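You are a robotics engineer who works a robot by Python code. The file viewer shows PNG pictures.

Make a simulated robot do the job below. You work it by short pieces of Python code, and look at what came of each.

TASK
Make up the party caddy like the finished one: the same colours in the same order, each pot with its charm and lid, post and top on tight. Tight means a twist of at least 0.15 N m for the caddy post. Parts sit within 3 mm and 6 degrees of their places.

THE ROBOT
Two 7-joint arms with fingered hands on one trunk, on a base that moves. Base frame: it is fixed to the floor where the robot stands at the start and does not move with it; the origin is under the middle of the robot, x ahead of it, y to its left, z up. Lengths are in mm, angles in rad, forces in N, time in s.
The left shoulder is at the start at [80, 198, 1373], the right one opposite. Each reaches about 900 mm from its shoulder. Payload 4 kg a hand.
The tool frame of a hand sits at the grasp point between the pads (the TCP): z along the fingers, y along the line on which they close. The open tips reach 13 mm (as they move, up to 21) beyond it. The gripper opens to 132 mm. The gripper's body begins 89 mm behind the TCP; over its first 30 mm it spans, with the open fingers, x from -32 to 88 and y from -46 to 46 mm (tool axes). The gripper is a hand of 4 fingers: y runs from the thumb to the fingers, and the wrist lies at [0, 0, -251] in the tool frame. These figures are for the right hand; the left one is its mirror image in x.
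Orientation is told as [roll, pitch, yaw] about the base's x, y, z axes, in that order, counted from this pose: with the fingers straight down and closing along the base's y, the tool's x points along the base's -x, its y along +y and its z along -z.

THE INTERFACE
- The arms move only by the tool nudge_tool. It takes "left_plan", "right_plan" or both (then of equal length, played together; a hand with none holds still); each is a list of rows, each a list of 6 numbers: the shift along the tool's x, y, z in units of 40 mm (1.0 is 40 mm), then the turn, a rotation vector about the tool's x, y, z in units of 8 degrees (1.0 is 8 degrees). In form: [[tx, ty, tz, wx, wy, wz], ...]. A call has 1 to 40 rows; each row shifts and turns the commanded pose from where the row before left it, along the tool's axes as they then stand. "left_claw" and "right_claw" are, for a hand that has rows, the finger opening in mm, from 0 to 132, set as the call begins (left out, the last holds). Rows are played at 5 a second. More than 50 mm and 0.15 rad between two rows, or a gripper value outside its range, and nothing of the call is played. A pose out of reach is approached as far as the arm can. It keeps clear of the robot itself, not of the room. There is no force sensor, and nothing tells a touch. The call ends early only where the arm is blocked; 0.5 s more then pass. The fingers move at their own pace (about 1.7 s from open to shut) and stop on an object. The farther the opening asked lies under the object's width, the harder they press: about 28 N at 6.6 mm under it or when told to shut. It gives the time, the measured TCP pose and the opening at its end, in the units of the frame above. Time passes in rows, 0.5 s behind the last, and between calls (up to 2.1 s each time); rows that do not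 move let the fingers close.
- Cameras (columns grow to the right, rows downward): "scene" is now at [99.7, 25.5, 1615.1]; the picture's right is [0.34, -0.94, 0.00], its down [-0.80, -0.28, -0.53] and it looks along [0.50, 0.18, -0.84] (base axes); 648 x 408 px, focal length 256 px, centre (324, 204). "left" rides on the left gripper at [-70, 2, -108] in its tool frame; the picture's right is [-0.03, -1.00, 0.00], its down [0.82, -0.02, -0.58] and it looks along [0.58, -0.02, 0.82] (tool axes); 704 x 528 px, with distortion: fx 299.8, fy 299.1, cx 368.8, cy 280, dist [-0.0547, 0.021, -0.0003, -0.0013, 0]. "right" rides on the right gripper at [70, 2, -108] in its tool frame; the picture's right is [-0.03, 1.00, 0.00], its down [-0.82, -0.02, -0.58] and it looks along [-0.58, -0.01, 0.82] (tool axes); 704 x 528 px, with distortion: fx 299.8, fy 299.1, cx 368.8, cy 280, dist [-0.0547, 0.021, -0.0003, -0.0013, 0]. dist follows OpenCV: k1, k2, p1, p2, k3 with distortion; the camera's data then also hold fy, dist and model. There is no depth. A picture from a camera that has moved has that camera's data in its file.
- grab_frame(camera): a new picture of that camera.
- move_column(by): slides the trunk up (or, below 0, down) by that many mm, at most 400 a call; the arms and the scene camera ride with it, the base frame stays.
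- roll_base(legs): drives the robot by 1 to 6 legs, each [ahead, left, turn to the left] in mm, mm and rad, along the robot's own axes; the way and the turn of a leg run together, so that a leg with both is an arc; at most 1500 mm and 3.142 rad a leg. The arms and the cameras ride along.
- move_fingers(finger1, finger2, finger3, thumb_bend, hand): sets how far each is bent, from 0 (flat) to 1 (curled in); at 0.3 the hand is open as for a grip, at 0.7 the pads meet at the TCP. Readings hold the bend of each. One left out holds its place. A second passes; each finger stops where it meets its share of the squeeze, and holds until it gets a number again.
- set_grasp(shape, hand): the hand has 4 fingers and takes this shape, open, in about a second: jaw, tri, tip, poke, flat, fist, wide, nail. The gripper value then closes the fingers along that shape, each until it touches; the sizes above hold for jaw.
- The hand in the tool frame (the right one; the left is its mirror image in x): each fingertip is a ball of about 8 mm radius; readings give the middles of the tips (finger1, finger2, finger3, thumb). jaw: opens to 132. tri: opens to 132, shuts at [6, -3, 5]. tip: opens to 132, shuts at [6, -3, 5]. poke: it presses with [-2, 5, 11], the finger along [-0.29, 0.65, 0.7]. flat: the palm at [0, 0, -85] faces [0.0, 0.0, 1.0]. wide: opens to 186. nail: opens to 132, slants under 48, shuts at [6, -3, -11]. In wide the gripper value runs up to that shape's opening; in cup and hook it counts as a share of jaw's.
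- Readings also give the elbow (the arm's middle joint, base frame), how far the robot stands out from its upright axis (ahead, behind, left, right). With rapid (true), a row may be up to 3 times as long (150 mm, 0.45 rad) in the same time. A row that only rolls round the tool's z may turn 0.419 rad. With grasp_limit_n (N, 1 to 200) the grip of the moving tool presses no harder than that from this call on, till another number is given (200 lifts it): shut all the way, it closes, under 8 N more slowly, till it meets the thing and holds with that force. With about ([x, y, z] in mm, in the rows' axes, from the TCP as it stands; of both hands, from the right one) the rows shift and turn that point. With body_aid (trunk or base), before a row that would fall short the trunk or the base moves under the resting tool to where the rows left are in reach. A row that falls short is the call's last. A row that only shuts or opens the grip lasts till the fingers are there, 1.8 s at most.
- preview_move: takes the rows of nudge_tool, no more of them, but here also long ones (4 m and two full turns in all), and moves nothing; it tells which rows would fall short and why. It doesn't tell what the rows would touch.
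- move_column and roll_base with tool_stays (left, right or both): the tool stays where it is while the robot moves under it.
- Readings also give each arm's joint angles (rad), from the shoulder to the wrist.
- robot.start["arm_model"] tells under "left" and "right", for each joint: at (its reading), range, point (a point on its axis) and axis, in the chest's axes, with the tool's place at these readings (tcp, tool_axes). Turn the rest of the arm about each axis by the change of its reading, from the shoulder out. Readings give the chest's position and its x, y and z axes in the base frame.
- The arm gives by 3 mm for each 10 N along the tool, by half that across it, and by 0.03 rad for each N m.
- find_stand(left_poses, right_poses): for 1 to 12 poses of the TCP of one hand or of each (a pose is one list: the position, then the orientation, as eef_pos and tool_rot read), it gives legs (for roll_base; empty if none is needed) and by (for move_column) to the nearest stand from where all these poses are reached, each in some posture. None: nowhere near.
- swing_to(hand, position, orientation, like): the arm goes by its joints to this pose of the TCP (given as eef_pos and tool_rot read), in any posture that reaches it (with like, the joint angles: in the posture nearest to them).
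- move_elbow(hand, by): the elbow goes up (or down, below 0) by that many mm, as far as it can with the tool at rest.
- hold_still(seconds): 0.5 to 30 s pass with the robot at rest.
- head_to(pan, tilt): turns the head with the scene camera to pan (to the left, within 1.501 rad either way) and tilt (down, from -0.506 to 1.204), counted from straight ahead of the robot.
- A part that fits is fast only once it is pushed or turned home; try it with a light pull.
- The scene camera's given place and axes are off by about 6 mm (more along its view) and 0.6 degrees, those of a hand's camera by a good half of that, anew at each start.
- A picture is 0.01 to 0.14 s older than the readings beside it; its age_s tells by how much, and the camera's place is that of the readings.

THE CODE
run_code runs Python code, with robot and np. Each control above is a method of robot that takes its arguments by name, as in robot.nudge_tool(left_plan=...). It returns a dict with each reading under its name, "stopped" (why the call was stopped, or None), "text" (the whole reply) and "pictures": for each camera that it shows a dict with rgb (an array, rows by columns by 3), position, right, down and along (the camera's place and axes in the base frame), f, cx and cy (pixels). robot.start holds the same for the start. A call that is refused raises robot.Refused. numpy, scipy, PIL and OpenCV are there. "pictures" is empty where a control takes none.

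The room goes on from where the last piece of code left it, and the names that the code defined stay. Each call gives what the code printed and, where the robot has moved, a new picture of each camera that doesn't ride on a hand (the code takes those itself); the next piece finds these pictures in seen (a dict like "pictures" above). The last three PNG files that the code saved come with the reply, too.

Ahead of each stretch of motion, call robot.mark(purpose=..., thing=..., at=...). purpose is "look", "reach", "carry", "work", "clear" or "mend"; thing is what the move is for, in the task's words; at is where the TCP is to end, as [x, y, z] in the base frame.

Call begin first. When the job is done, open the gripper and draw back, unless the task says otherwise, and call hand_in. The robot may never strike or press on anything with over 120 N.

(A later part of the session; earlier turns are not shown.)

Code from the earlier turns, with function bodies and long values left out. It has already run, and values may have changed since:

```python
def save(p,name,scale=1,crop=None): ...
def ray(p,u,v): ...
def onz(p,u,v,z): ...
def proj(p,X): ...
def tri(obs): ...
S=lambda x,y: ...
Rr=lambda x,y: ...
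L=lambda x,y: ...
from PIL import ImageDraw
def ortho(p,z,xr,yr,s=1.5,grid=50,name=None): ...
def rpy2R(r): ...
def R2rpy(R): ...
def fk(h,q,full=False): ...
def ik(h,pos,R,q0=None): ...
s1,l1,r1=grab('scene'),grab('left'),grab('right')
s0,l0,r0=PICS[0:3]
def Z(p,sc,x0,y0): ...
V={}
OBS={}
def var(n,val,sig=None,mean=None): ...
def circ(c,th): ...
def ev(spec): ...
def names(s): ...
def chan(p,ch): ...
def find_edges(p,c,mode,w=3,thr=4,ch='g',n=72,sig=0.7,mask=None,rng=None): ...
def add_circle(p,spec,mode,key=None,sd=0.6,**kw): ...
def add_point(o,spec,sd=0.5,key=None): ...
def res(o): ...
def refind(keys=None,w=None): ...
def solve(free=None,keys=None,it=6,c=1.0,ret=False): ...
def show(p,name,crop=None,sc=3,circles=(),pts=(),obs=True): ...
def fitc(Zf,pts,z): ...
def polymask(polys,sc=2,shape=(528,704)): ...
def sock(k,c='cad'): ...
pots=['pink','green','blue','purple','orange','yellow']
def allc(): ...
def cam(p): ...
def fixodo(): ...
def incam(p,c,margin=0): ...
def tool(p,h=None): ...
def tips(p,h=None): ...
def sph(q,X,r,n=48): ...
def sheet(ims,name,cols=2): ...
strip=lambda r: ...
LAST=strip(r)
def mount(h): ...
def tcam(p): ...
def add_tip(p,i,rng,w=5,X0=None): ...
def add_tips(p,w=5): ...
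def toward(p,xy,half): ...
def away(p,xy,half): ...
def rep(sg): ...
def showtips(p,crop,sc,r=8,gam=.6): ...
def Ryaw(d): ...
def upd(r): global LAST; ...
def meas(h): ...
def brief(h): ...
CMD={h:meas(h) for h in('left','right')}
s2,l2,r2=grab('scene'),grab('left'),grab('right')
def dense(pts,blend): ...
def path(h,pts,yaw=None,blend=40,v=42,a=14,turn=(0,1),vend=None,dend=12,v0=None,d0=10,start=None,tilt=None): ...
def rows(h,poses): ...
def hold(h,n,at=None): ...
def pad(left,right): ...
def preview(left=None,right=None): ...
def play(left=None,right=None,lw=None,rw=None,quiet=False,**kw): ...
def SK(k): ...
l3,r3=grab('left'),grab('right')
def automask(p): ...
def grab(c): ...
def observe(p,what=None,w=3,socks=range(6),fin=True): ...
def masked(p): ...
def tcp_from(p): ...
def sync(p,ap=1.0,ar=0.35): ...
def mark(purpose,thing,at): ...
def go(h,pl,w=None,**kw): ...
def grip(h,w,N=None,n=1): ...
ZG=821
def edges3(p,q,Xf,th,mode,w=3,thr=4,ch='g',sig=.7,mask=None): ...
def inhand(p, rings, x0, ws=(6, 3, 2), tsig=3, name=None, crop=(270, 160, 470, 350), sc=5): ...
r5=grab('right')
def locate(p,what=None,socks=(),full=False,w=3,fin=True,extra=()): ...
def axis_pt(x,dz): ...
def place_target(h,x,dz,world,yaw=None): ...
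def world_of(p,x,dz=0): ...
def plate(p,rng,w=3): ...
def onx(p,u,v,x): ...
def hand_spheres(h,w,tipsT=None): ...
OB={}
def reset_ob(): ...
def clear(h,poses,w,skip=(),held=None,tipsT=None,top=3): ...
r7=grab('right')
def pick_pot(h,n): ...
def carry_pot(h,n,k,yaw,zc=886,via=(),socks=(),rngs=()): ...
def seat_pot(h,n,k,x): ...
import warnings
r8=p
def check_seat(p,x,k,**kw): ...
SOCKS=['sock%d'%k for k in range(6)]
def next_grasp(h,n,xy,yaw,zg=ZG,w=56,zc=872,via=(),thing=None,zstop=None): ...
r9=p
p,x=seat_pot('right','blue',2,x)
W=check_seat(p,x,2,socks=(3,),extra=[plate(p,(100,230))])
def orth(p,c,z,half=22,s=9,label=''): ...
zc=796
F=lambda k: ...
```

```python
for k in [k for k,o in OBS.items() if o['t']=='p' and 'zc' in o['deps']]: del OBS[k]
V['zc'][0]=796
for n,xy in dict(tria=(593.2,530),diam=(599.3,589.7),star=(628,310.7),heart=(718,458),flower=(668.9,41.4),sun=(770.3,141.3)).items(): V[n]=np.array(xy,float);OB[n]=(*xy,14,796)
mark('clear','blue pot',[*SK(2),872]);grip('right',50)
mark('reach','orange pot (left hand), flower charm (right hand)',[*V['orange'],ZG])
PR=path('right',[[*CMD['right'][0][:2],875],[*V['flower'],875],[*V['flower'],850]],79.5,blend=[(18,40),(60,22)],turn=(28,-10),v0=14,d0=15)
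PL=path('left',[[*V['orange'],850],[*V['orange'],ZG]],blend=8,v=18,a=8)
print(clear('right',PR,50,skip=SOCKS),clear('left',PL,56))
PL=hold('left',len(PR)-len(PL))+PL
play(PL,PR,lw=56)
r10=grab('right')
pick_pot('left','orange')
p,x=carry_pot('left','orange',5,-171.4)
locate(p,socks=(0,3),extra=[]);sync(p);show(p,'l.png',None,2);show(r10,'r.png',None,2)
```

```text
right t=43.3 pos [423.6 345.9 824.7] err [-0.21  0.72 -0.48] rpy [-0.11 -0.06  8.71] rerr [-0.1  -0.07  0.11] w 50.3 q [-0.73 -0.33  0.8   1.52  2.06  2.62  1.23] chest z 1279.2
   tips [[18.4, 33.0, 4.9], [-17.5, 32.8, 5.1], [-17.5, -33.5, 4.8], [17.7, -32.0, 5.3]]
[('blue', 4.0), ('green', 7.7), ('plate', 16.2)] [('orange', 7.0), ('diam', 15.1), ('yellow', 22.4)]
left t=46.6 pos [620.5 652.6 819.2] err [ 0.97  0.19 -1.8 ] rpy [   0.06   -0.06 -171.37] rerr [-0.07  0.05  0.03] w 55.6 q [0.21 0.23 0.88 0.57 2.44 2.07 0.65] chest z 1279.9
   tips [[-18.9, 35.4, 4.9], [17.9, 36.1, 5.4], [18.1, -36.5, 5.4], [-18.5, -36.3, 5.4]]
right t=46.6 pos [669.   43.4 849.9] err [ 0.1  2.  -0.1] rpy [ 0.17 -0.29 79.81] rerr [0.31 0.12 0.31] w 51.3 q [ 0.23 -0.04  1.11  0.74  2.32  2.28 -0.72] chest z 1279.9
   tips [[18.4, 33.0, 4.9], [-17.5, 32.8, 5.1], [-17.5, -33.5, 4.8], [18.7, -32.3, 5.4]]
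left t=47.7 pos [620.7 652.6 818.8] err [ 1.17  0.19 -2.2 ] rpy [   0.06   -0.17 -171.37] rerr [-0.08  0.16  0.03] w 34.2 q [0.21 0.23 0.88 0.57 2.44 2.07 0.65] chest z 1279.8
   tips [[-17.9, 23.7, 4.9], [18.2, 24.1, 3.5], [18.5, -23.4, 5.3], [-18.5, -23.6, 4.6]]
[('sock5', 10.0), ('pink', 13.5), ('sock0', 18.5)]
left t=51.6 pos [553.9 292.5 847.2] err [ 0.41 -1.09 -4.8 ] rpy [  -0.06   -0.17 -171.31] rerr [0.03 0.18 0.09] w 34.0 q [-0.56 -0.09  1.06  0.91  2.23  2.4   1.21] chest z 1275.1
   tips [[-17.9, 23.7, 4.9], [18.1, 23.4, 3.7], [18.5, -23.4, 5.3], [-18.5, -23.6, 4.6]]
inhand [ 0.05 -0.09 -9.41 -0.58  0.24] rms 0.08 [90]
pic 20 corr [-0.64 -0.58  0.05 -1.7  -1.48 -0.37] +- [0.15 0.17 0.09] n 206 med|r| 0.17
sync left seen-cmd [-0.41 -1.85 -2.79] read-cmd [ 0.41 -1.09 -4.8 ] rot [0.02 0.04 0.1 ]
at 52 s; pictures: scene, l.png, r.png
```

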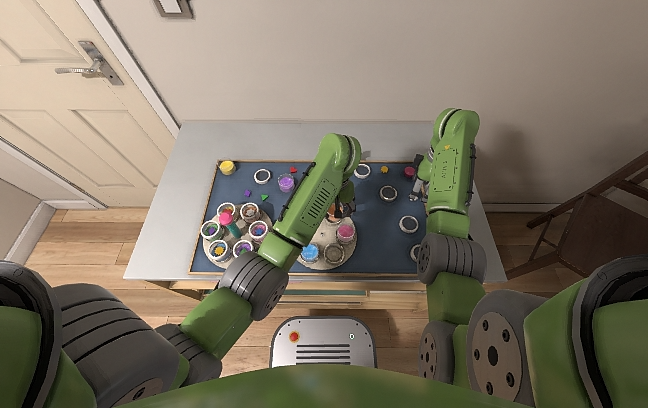

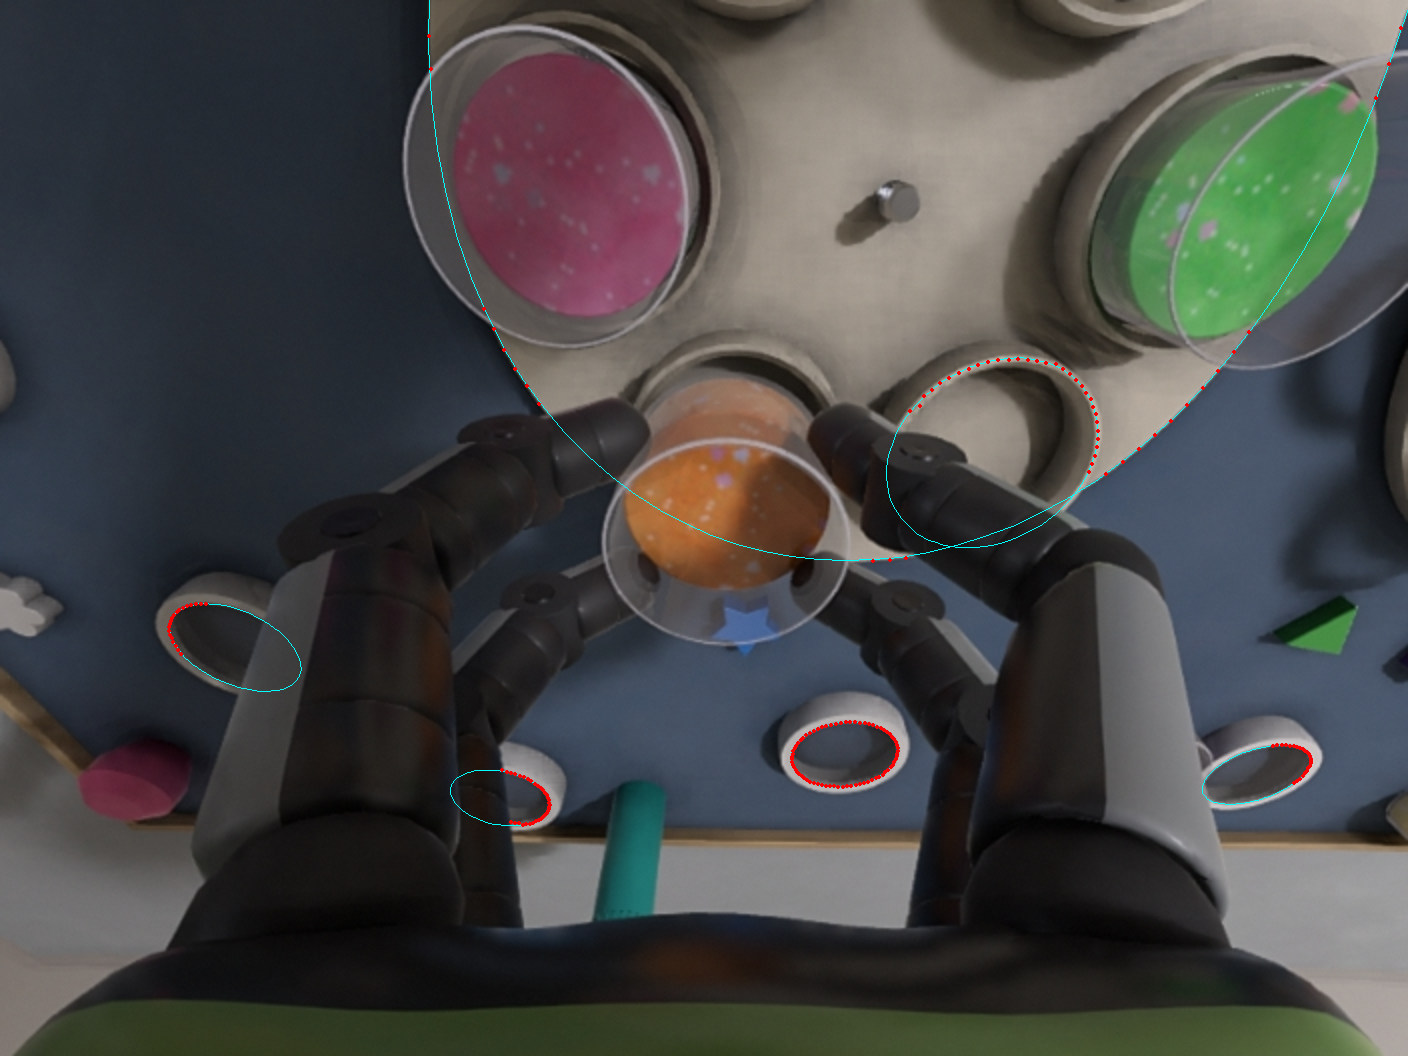

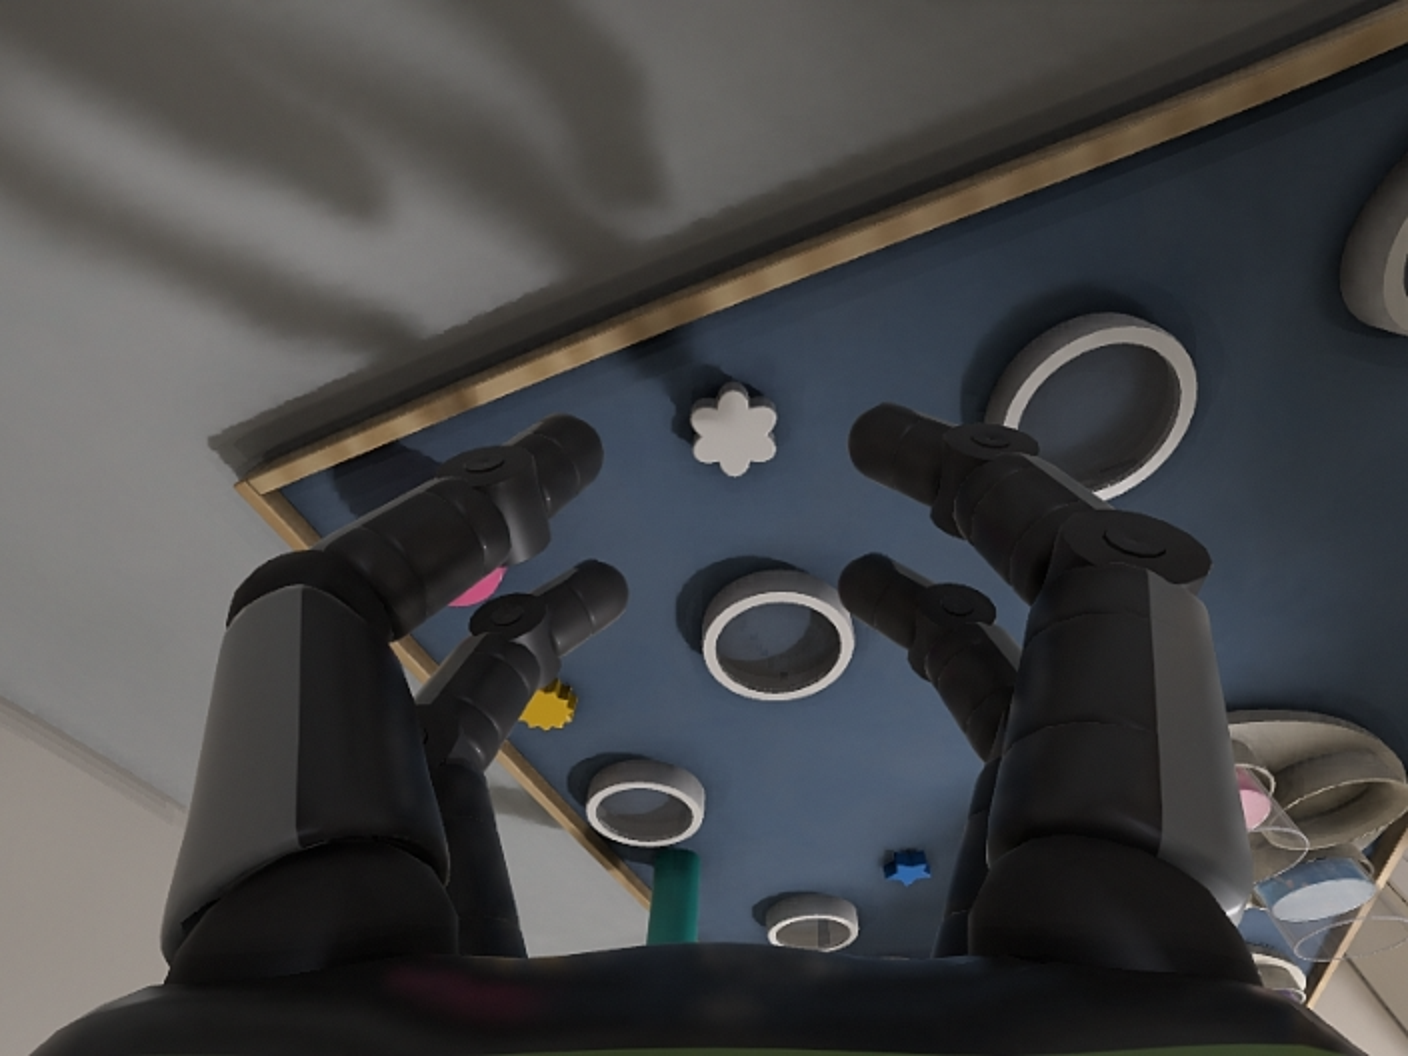

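```python
SEAT={}
def seated(n,k): SEAT[n]=k;var('S'+n,SK(k),1.5)
for n,k in(('pink',4),('green',1),('blue',2)): seated(n,k)
ZS=('zpl','hp');OPEN=set(pots)
def obs_seated(p,w=4,names=None):
    ks=[]
    for n in (names or SEAT):
        spec=('S'+n,ZS,'Rp') if n in OPEN else ('S'+n,'zfl','Rli')
        c=ev(spec)
        if incam(p,c,40) and np.linalg.norm(c[:3]-p['position'])<300:
            k=add_circle(p,spec,'ridge',w=w,thr=3,sig=.9) if n in OPEN else add_circle(p,spec,'+',w=w,thr=5,ch='min')
            if len(OBS[k]['th'])<15: del OBS[k]
            else: ks.append(k)
    return ks
l4=p
ks=obs_seated(l4)+obs_seated(r7)+obs_seated(r9,names=['green'])
locate(r10);solve(it=3);refind(ks,w=1.5);sg=solve(it=2);rep(sg);sync(l4);sync(r10)
p,x=seat_pot('left','orange',5,x)
W=check_seat(p,x,5,socks=(0,),extra=obs_seated(p));seated('orange',5)
assert abs(W[2]-835.7)<1.2
mark('clear','orange pot',[*SK(5),872]);grip('left',50)
next_grasp('left','yellow',V['yellow'],-171.4)
pick_pot('left','yellow')
p,x=carry_pot('left','yellow',0,-231.4)
locate(p,socks=(3,),extra=obs_seated(p));sync(p);show(p,'l.png',None,2)
```

```text
pic 19 corr [-0.71 -0.75  0.29  0.95 -0.9  -1.21] +- [0.33 0.32 0.18] n 190 med|r| 0.07
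Rl [27.23] +- [0.09]
Rli [22.65] +- [0.02]
Rlm [24.92] +- [0.13]
Rp [24.7] +- [0.03]
Rpl [105.28] +- [0.09]
Rpo [22.96] +- [0.13]
Rr [70.07] +- [0.06]
Rs [28.63] +- [0.03]
Sgreen [477.67 389.18] +- [0.21 0.21]
Spink [499.67 249.98] +- [0.21 0.2 ]
blue [664.16 226.39] +- [0.33 0.25]
c_left [ 2.59  1.17 -0.67 -3.86  1.31 -2.85] +- [0.18 0.21 0.21 1.3  0.99 0.85]
c_right [ 1.84 -0.85 -0.04 -0.33 -1.52  2.99] +- [0.15 0.15 0.21 0.71 0.71 0.71]
c_scene [ 3.43 -0.12 -7.18 -3.98  5.25  3.93] +- [2.73 2.85 1.01 3.09 2.88 1.51]
cad [488.32 319.48] +- [0.19 0.18]
cada [0.15] +- [0.]
fin [451.12 571.94] +- [0.23 0.23]
fina [0.15] +- [0.]
green [544.22 180.54] +- [0.25 0.23]
hl [11.68] +- [0.15]
hp [40.] +- [0.13]
knob [765.01  56.71] +- [4.17 1.12]
lidA [474.94  24.25] +- [0.31 0.32]
lidB [566.85  57.45] +- [0.32 0.3 ]
lidC [670.04 124.65] +- [0.33 0.29]
lidD [749.5 218. ] +- [0.38 0.29]
lidE [688.98 365.3 ] +- [0.3  0.24]
lidF [672.83 557.89] +- [0.32 0.3 ]
odo [-0.53 -0.13 -1.18] +- [0.48 0.56 1.04]
orange [619.36 652.37] +- [0.35 0.33]
pink [475.44 109.41] +- [0.26 0.26]
post [754.56 281.64] +- [3.74 0.92]
purple [648.63 465.7 ] +- [0.31 0.28]
rt [8.06] +- [0.07]
yellow [687.24 687.09] +- [0.44 0.39]
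zfl [838.71] +- [0.3]
zk [809.68] +- [3.01]
zpeg [891.67] +- [2.27]
zpl [795.76] +- [0.3]
zs [809.96] +- [0.28]
zt [787.92] +- [0.31]
sync left seen-cmd [-0.08  0.04 -0.12] read-cmd [ 0.82  0.76 -2.01] rot [0.03 0.06 0.07]
sync right seen-cmd [ 0.49  0.23 -0.58] read-cmd [ 0.1  2.  -0.1] rot [0.27 0.08 0.19]
left t=52.9 pos [554.4 295.1 825.1] err [1.1  1.25 0.45] rpy [  -0.06   -0.06 -171.37] rerr [0.05 0.07 0.03] w 34.3 q [-0.55 -0.08  0.98  0.94  2.28  2.33  1.25] chest z 1275.1
   tips [[-17.9, 23.7, 4.9], [17.8, 24.0, 3.9], [17.9, -22.9, 4.3], [-18.5, -23.6, 4.6]]
inhand [ 0.13  0.09 -9.71 -0.22  0.19] rms 0.08 [90]
pic 21 corr [-1.18 -0.18  0.39 -0.82  0.22 -1.37] +- [0.06 0.07 0.04] n 313 med|r| 0.1
RIM [552.87 294.41 835.94] off [-0.61  0.7 ]
left t=54.1 pos [552.6 295.7 824.4] err [-0.7   1.85 -0.25] rpy [  -0.06   -0.17 -171.37] rerr [0.03 0.18 0.03] w 50.8 q [-0.55 -0.09  0.98  0.94  2.29  2.32  1.25] chest z 1275.1
   tips [[-18.2, 32.7, 5.4], [17.8, 33.6, 5.2], [18.1, -32.3, 6.0], [-19.4, -31.1, 4.9]]
[('orange', 6.8), ('yellow', 6.9), ('pink', 8.6)]
left t=57.9 pos [688.  689.2 822. ] err [0.76 2.11 1.  ] rpy [   0.06   -0.17 -171.31] rerr [-0.08  0.16  0.09] w 54.9 q [0.23 0.77 0.38 0.39 2.55 1.87 0.73] chest z 1276.2
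   tips [[-18.1, 35.8, 5.4], [17.9, 36.1, 5.6], [18.5, -35.8, 5.2], [-18.3, -36.0, 4.7]]
left t=59.9 pos [688.3 688.8 822.3] err [1.06 1.71 1.3 ] rpy [   0.06   -0.06 -171.31] rerr [-0.07  0.05  0.09] w 34.9 q [0.23 0.77 0.38 0.39 2.55 1.87 0.73] chest z 1276.2
   tips [[-17.8, 24.1, 4.7], [18.5, 24.1, 3.9], [17.9, -23.3, 3.1], [-18.9, -23.9, 5.3]]
[('sock0', 10.0), ('orange', 13.4), ('green', 13.5)]
left t=63.6 pos [543.4 365.1 852.2] err [0.18 2.08 0.2 ] rpy [  0.     0.11 128.51] rerr [-0.09 -0.07 -0.09] w 34.4 q [-0.41 -0.32  1.32  0.85  2.28  2.33  0.05] chest z 1276.6
   tips [[-17.7, 23.6, 3.8], [18.3, 23.3, 4.3], [17.3, -23.5, 5.4], [-18.9, -23.9, 5.3]]
inhand [-0.39  0.02 -7.08 -0.54  0.04] rms 0.09 [89]
pic 22 corr [-1.06 -0.01 -0.39 -3.25 -1.16  0.1 ] +- [0.13 0.09 0.07] n 445 med|r| 0.26
sync left seen-cmd [-0.02  1.29  0.46] read-cmd [0.18 2.08 0.2 ] rot [-0.12 -0.12 -0.09]
at 64 s; pictures: scene, l.png
```

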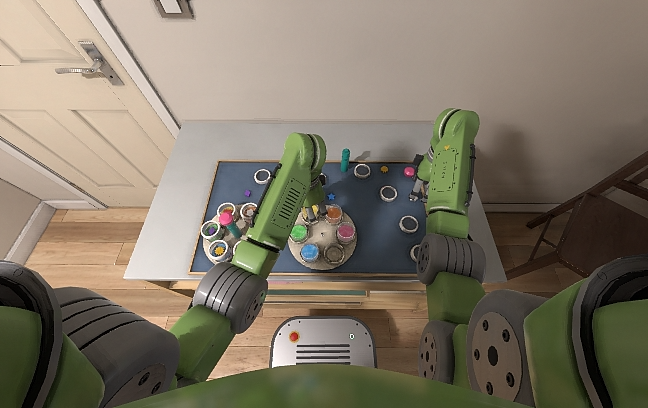

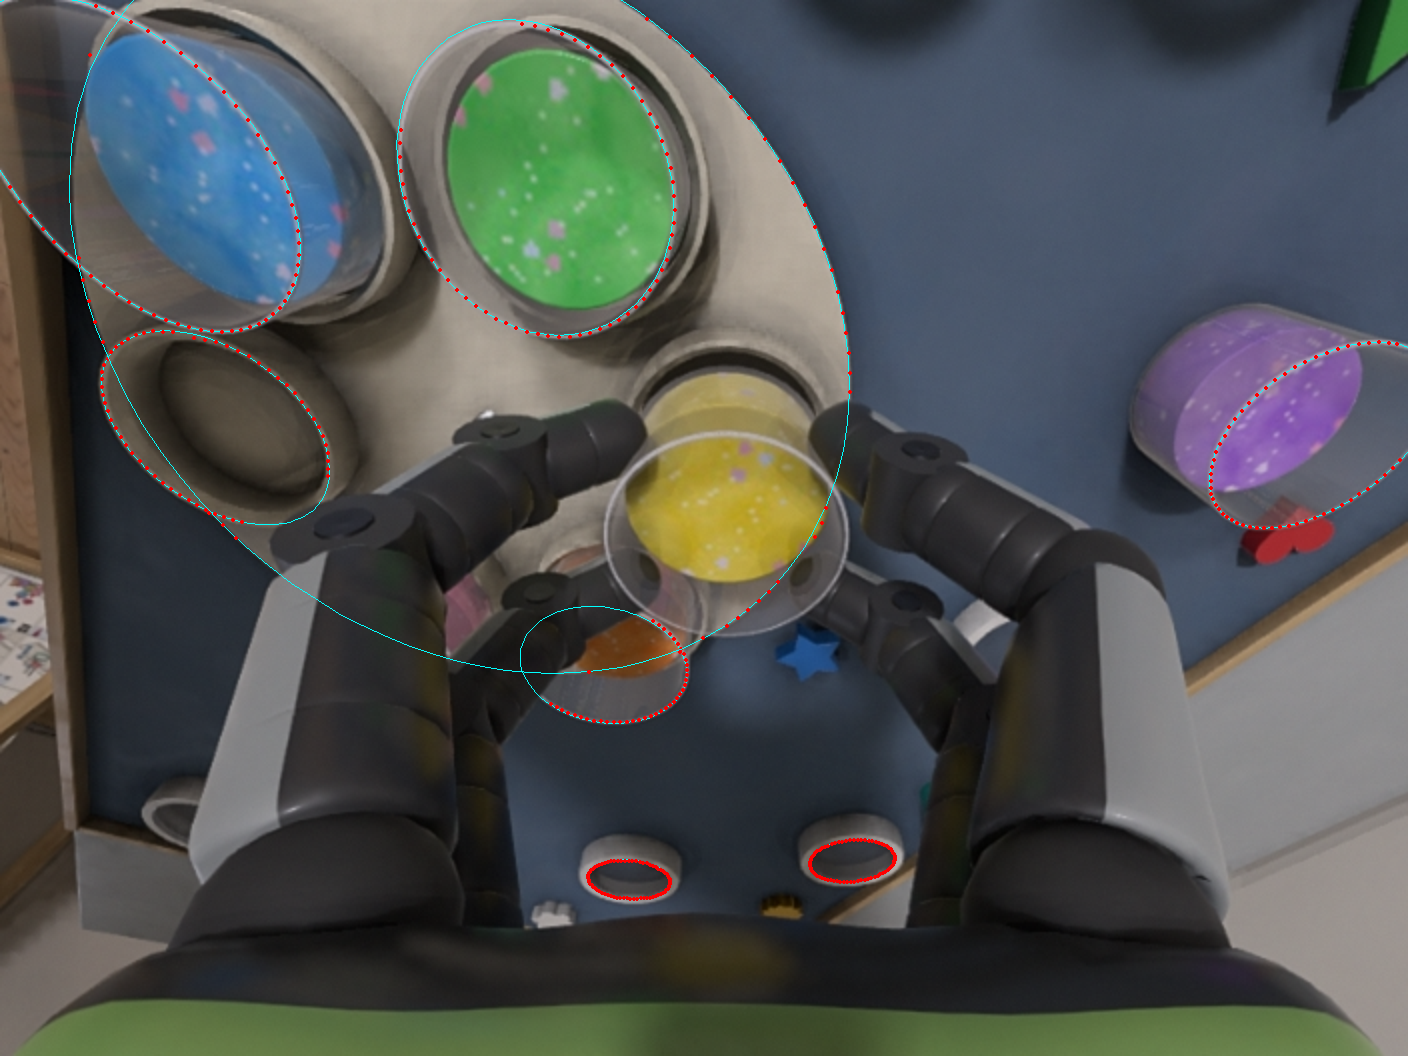

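```python
l5=p
solve(it=2)
p,x=seat_pot('left','yellow',0,x)
W=check_seat(p,x,0,socks=(3,),extra=obs_seated(p));seated('yellow',0)
assert abs(W[2]-835.7)<1.2
mark('clear','yellow pot',[*SK(0),872]);grip('left',50)
next_grasp('left','purple',V['purple'],-231.4,w=55)
l6=grab('left')
pick_pot('left','purple')
p,x=carry_pot('left','purple',3,-231.4)
locate(p,socks=(),extra=obs_seated(p)+[plate(p,(150,290))]);sync(p);show(p,'l.png',None,2);show(l6,'r.png',None,2)
```

```text
left t=64.7 pos [544.6 363.3 827.6] err [0.85 0.34 0.62] rpy [ -0.11   0.06 128.63] rerr [ 0.03 -0.13  0.03] w 34.4 q [-0.41 -0.29  1.23  0.86  2.33  2.26  0.11] chest z 1276.7
   tips [[-17.7, 23.6, 3.8], [18.3, 23.3, 4.3], [17.3, -23.5, 5.4], [-18.9, -23.9, 5.3]]
inhand [-0.51  0.21 -7.34 -0.23  0.08] rms 0.23 [84]
pic 23 corr [ 0.05 -1.23 -0.36 -0.86 -0.54 -0.92] +- [0.09 0.07 0.04] n 319 med|r| 0.13
RIM [543.85 363.97 835.86] off [0.54 0.88]
left t=65.9 pos [545.6 363.9 827.4] err [1.85 0.94 0.42] rpy [  0.     0.06 128.51] rerr [-0.04 -0.04 -0.09] w 50.9 q [-0.41 -0.29  1.23  0.86  2.33  2.25  0.11] chest z 1276.6
   tips [[-17.8, 33.5, 5.3], [17.8, 31.8, 5.1], [17.0, -33.3, 5.6], [-17.6, -32.3, 5.3]]
[('yellow', 6.2), ('purple', 6.4), ('orange', 8.0)]
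left t=68.4 pos [648.7 466.  822.3] err [ 0.02 -0.05  1.3 ] rpy [  0.     0.06 128.51] rerr [-0.04 -0.04 -0.09] w 55.6 q [-0.16  0.19  0.93  0.59  2.42  2.11 -0.05] chest z 1277.0
   tips [[-17.7, 36.2, 5.5], [18.0, 34.1, 5.3], [18.5, -34.5, 4.6], [-18.5, -37.0, 4.8]]
left t=69.5 pos [648.  466.3 822.4] err [-0.68  0.25  1.4 ] rpy [  0.     0.   128.46] rerr [ 0.    0.   -0.14] w 34.1 q [-0.16  0.19  0.93  0.59  2.42  2.11 -0.05] chest z 1277.0
   tips [[-18.1, 23.0, 3.8], [17.9, 23.1, 4.6], [18.1, -23.9, 3.9], [-18.6, -23.1, 4.4]]
[('sock3', 10.0), ('blue', 13.3), ('pink', 13.6)]
left t=72.3 pos [434.6 275.5 849.5] err [ 1.12 -0.54 -2.5 ] rpy [ -0.11   0.   128.46] rerr [ 0.07 -0.09 -0.14] w 33.8 q [-0.74 -0.58  1.33  1.16  2.2   2.44  0.31] chest z 1276.1
   tips [[-18.1, 23.0, 3.8], [17.9, 23.1, 4.6], [18.1, -23.9, 3.9], [-19.1, -23.3, 3.8]]
inhand [ 0.53 -0.16 -6.14 -0.37  0.53] rms 0.09 [90]
pic 25 corr [-1.08 -0.65  0.8  -0.2  -0.75 -1.39] +- [0.08 0.11 0.06] n 404 med|r| 0.17
sync left seen-cmd [ 0.9  -0.73 -1.26] read-cmd [ 1.12 -0.54 -2.5 ] rot [ 0.09  0.02 -0.1 ]
at 72 s; pictures: scene, l.png, r.png
```

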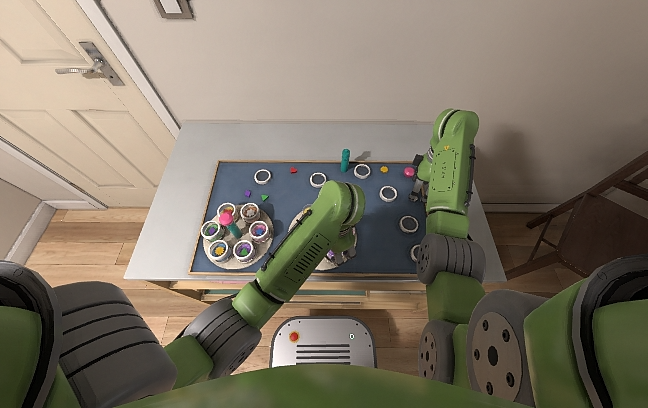

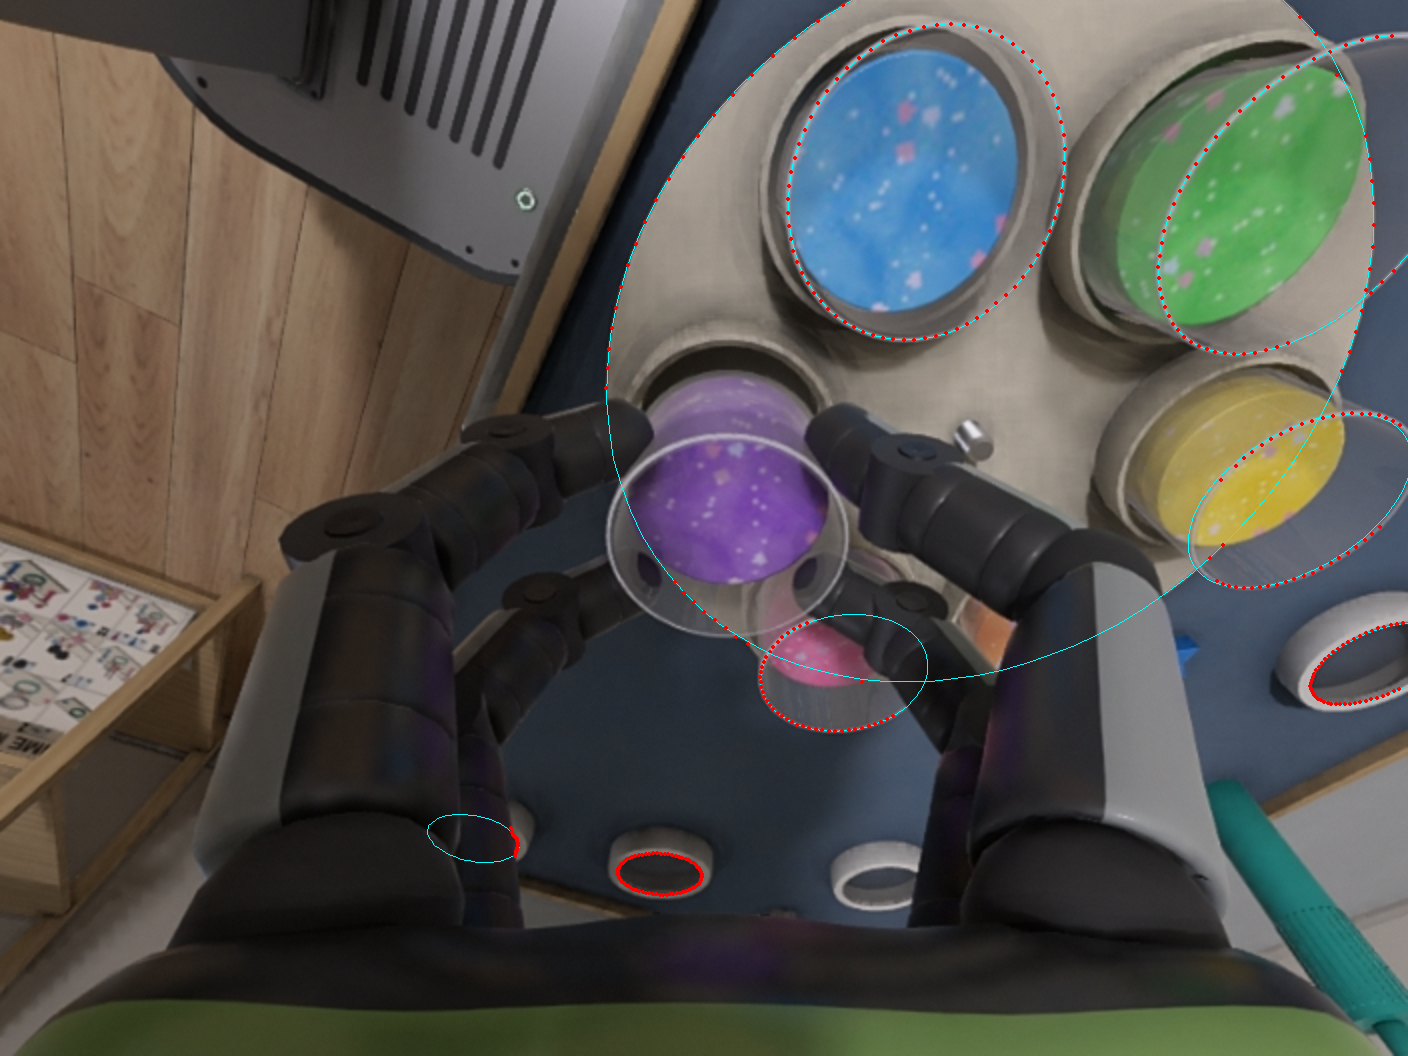

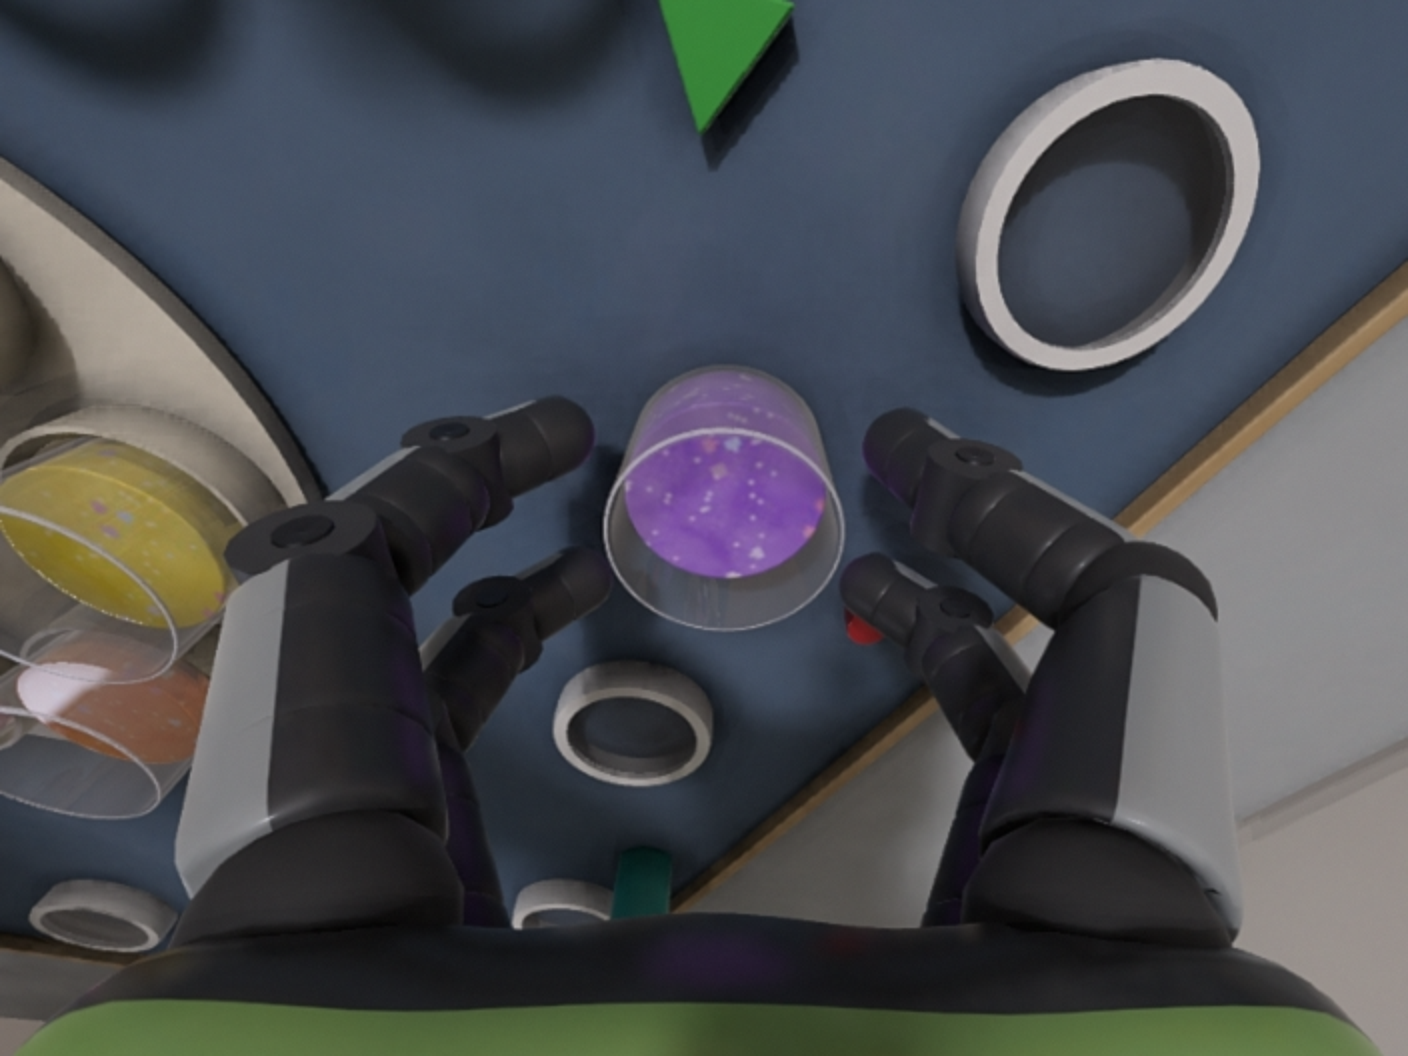

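```python
l7=p
p,x=seat_pot('left','purple',3,x)
W=check_seat(p,x,3,socks=(),extra=obs_seated(p));seated('purple',3)
assert abs(W[2]-835.7)<1.2
mark('clear','purple pot',[*SK(3),872]);grip('left',50)
mark('reach','diamond charm',[*V['diam'],850])
pl=path('left',[[*CMD['left'][0][:2],875],[*(V['diam']+[0,-130]),875],[*V['diam'],862]],-181,blend=[(18,40),90],turn=(28,-10),v0=14,d0=15)
print(clear('left',pl,50,skip=SOCKS));go('left',pl)
l8=grab('left');locate(l8);sync(l8)
mark('reach','flower charm',[*V['flower'],802])
r=upd(robot.set_grasp(shape='tip',hand='right'));brief('right');print(LAST['right_bend'])
r11=grab('right');show(r11,'r.png',None,2);show(l8,'l.png',None,2)
```

```text
left t=73.5 pos [432.3 277.1 828.5] err [-0.7   0.47  0.59] rpy [  0.     0.   128.46] rerr [ 0.    0.   -0.14] w 33.6 q [-0.73 -0.57  1.25  1.19  2.25  2.37  0.35] chest z 1276.1
   tips [[-18.1, 23.0, 3.8], [17.9, 23.1, 4.6], [18.1, -23.9, 3.9], [-19.1, -23.3, 3.8]]
inhand [ 0.53 -0.11 -6.21 -0.28  0.64] rms 0.09 [90]
pic 26 corr [-0.7  -0.35 -0.66 -1.72 -1.61 -2.  ] +- [0.11 0.12 0.06] n 252 med|r| 0.15
RIM [432.68 276.84 836.33] off [-0.8  0.8]
left t=74.7 pos [432.6 279.1 829.3] err [-0.4   2.47  1.39] rpy [  0.     0.   128.46] rerr [ 0.    0.   -0.14] w 51.1 q [-0.73 -0.57  1.25  1.19  2.25  2.37  0.35] chest z 1276.1
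   tips [[-18.2, 33.3, 5.6], [17.5, 32.6, 4.8], [18.5, -32.8, 5.2], [-18.2, -32.4, 4.8]]
[('purple', 4.0), ('blue', 7.3), ('pink', 9.3)]
left t=77.9 pos [599.2 591.5 863.5] err [-0.1  1.8  1.5] rpy [ -0.11  -0.29 178.71] rerr [ 0.12  0.28 -0.29] w 50.9 q [0.11 0.03 1.05 0.78 2.25 2.37 0.39] chest z 1278.2
   tips [[-18.2, 33.3, 5.6], [17.5, 32.6, 4.8], [18.5, -32.8, 5.2], [-18.2, -32.4, 4.8]]
pic 27 corr [ 0.46 -0.84 -1.03  1.36 -2.24 -1.39] +- [0.21 0.3  0.24] n 125 med|r| 0.11
sync left seen-cmd [-1.17  2.27  3.6 ] read-cmd [-0.1  1.8  1.5] rot [ 0.07  0.32 -0.28]
right t=78.8 pos [668.8  41.6 847.7] err [-0.59 -0.03 -1.72] rpy [ 0.11 -0.34 79.58] rerr [0.26 0.02 0.02] w 124.2 q [ 0.23 -0.02  1.07  0.79  2.3   2.31 -0.74] chest z 1278.2
   tips [[17.8, 73.0, 5.5], [-17.9, 73.1, 5.4], [-18.1, -73.4, 4.7], [18.6, -73.9, 4.8]]
[0.3, 0.31, 0.31, 0.33]
at 79 s; pictures: scene, r.png, l.png
```

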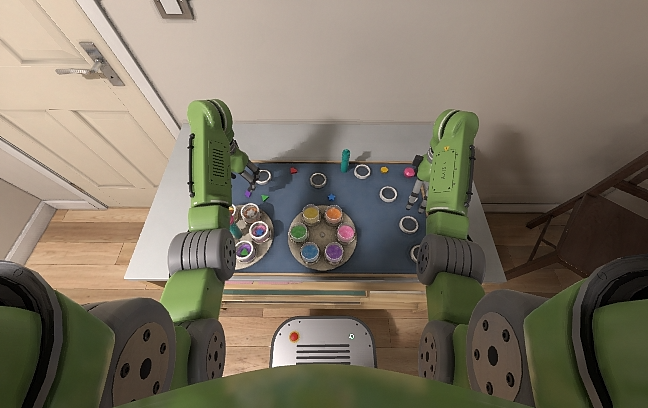

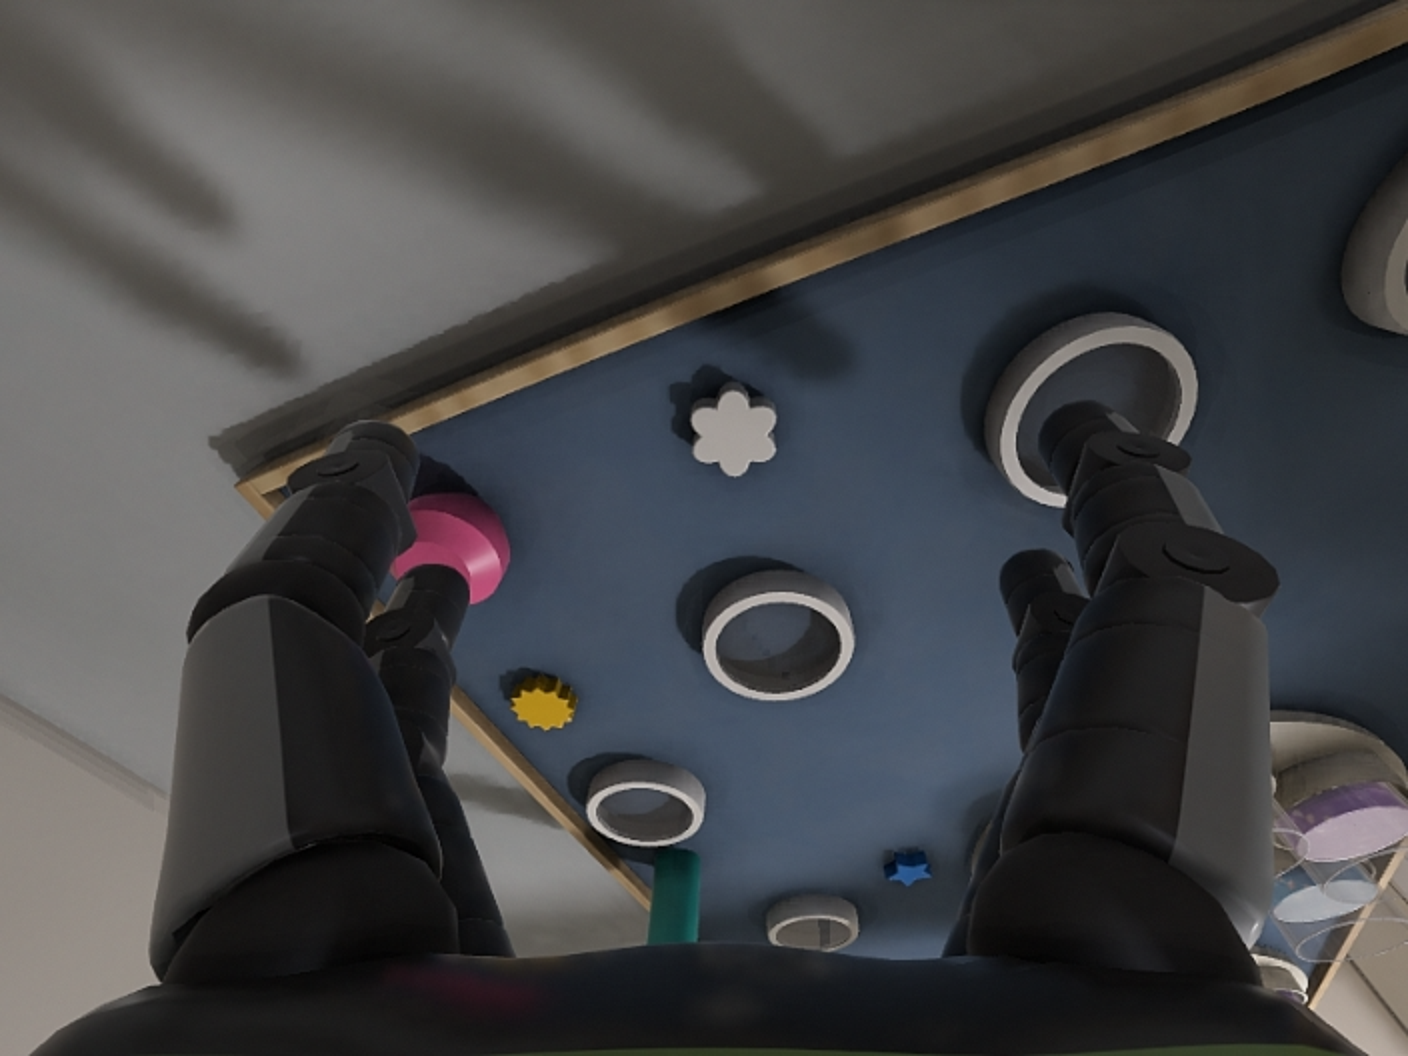

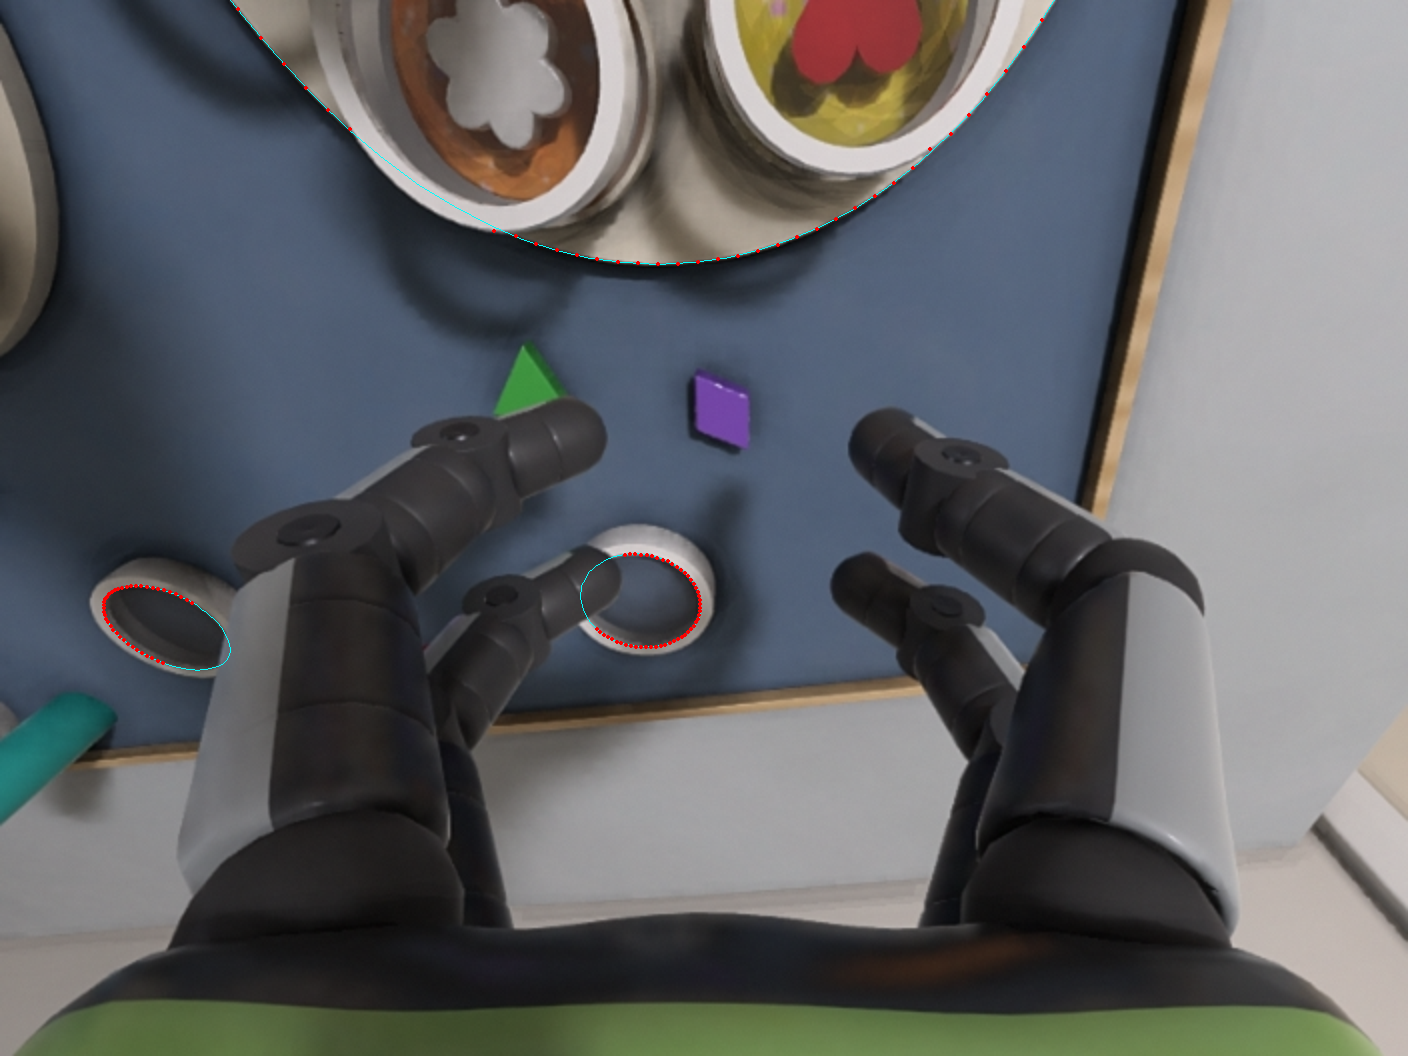

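```python
go('right',path('right',[[*(V['flower']+[1,6]),835]],v=8,a=4),36);print(LAST['right_bend'])
r12=grab('right');show(r12,'r.png',None,2)
```

```text
right t=80.1 pos [669.2  46.5 835.2] err [-0.7 -0.9  0.2] rpy [ 0.17 -0.23 79.76] rerr [0.26 0.13 0.26] w 73.6 q [ 0.22 -0.01  1.02  0.8   2.33  2.27 -0.7 ] chest z 1278.2
   tips [[17.9, 37.9, 5.1], [-17.4, 40.0, 5.6], [-18.6, -40.1, 6.3], [18.3, -45.6, 6.5]]
[0.52, 0.5, 0.51, 0.45]
at 80 s; pictures: scene, r.png
```

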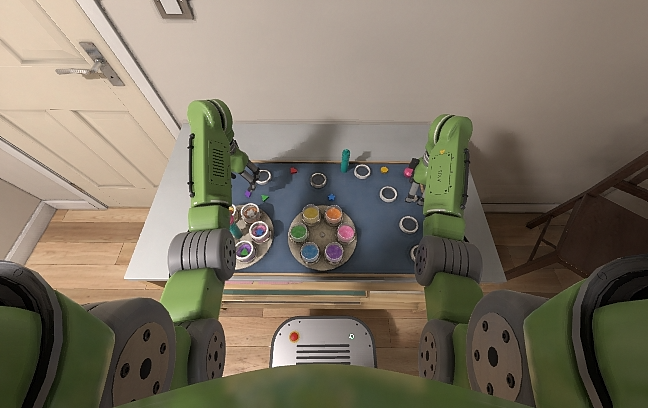

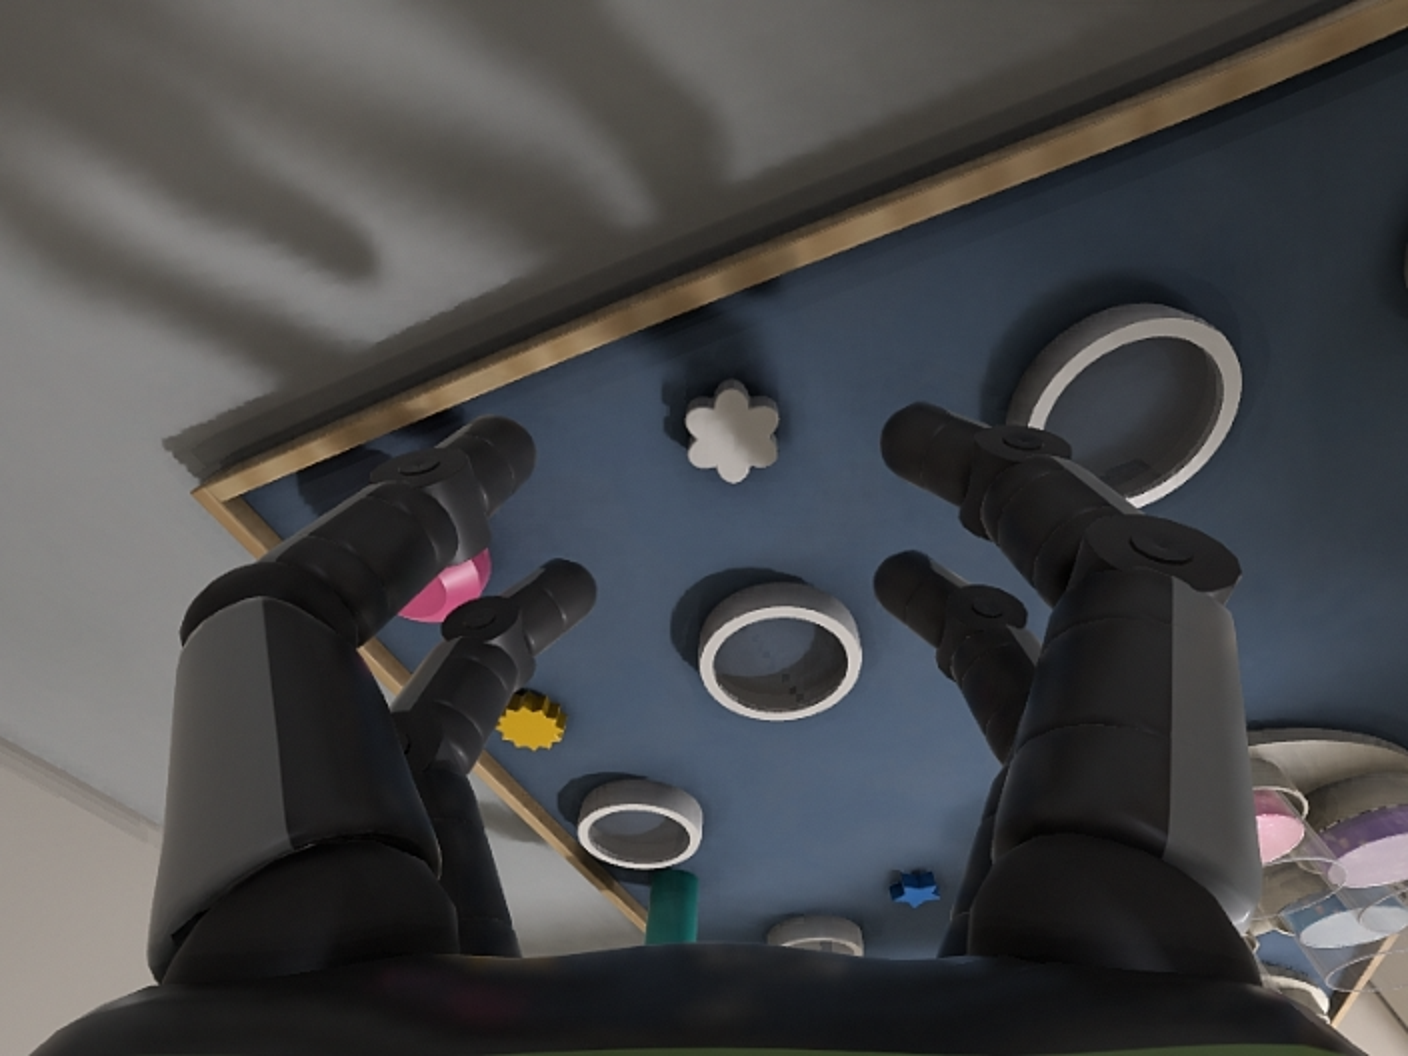

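```python
r13=grab('right');show(r13,'r.png',None,2)
rr=robot.preview_move(right_plan=[[0,0,0,0,0,0]]);print(rr['text']);print(rr.keys())
```

```text
every row is in reach
right fingertips at the last pose, as now bent (base frame): [[640.0, 35.0, 830.0], [646.0, 70.0, 829.0], [700.0, 60.0, 829.0], [696.0, 24.0, 829.0]]
dict_keys(['stopped', 'text', 'every row is in reach', 'right fingertips at the last pose, as now bent (base frame)', 'pictures'])
at 81 s; pictures: scene, r.png
```

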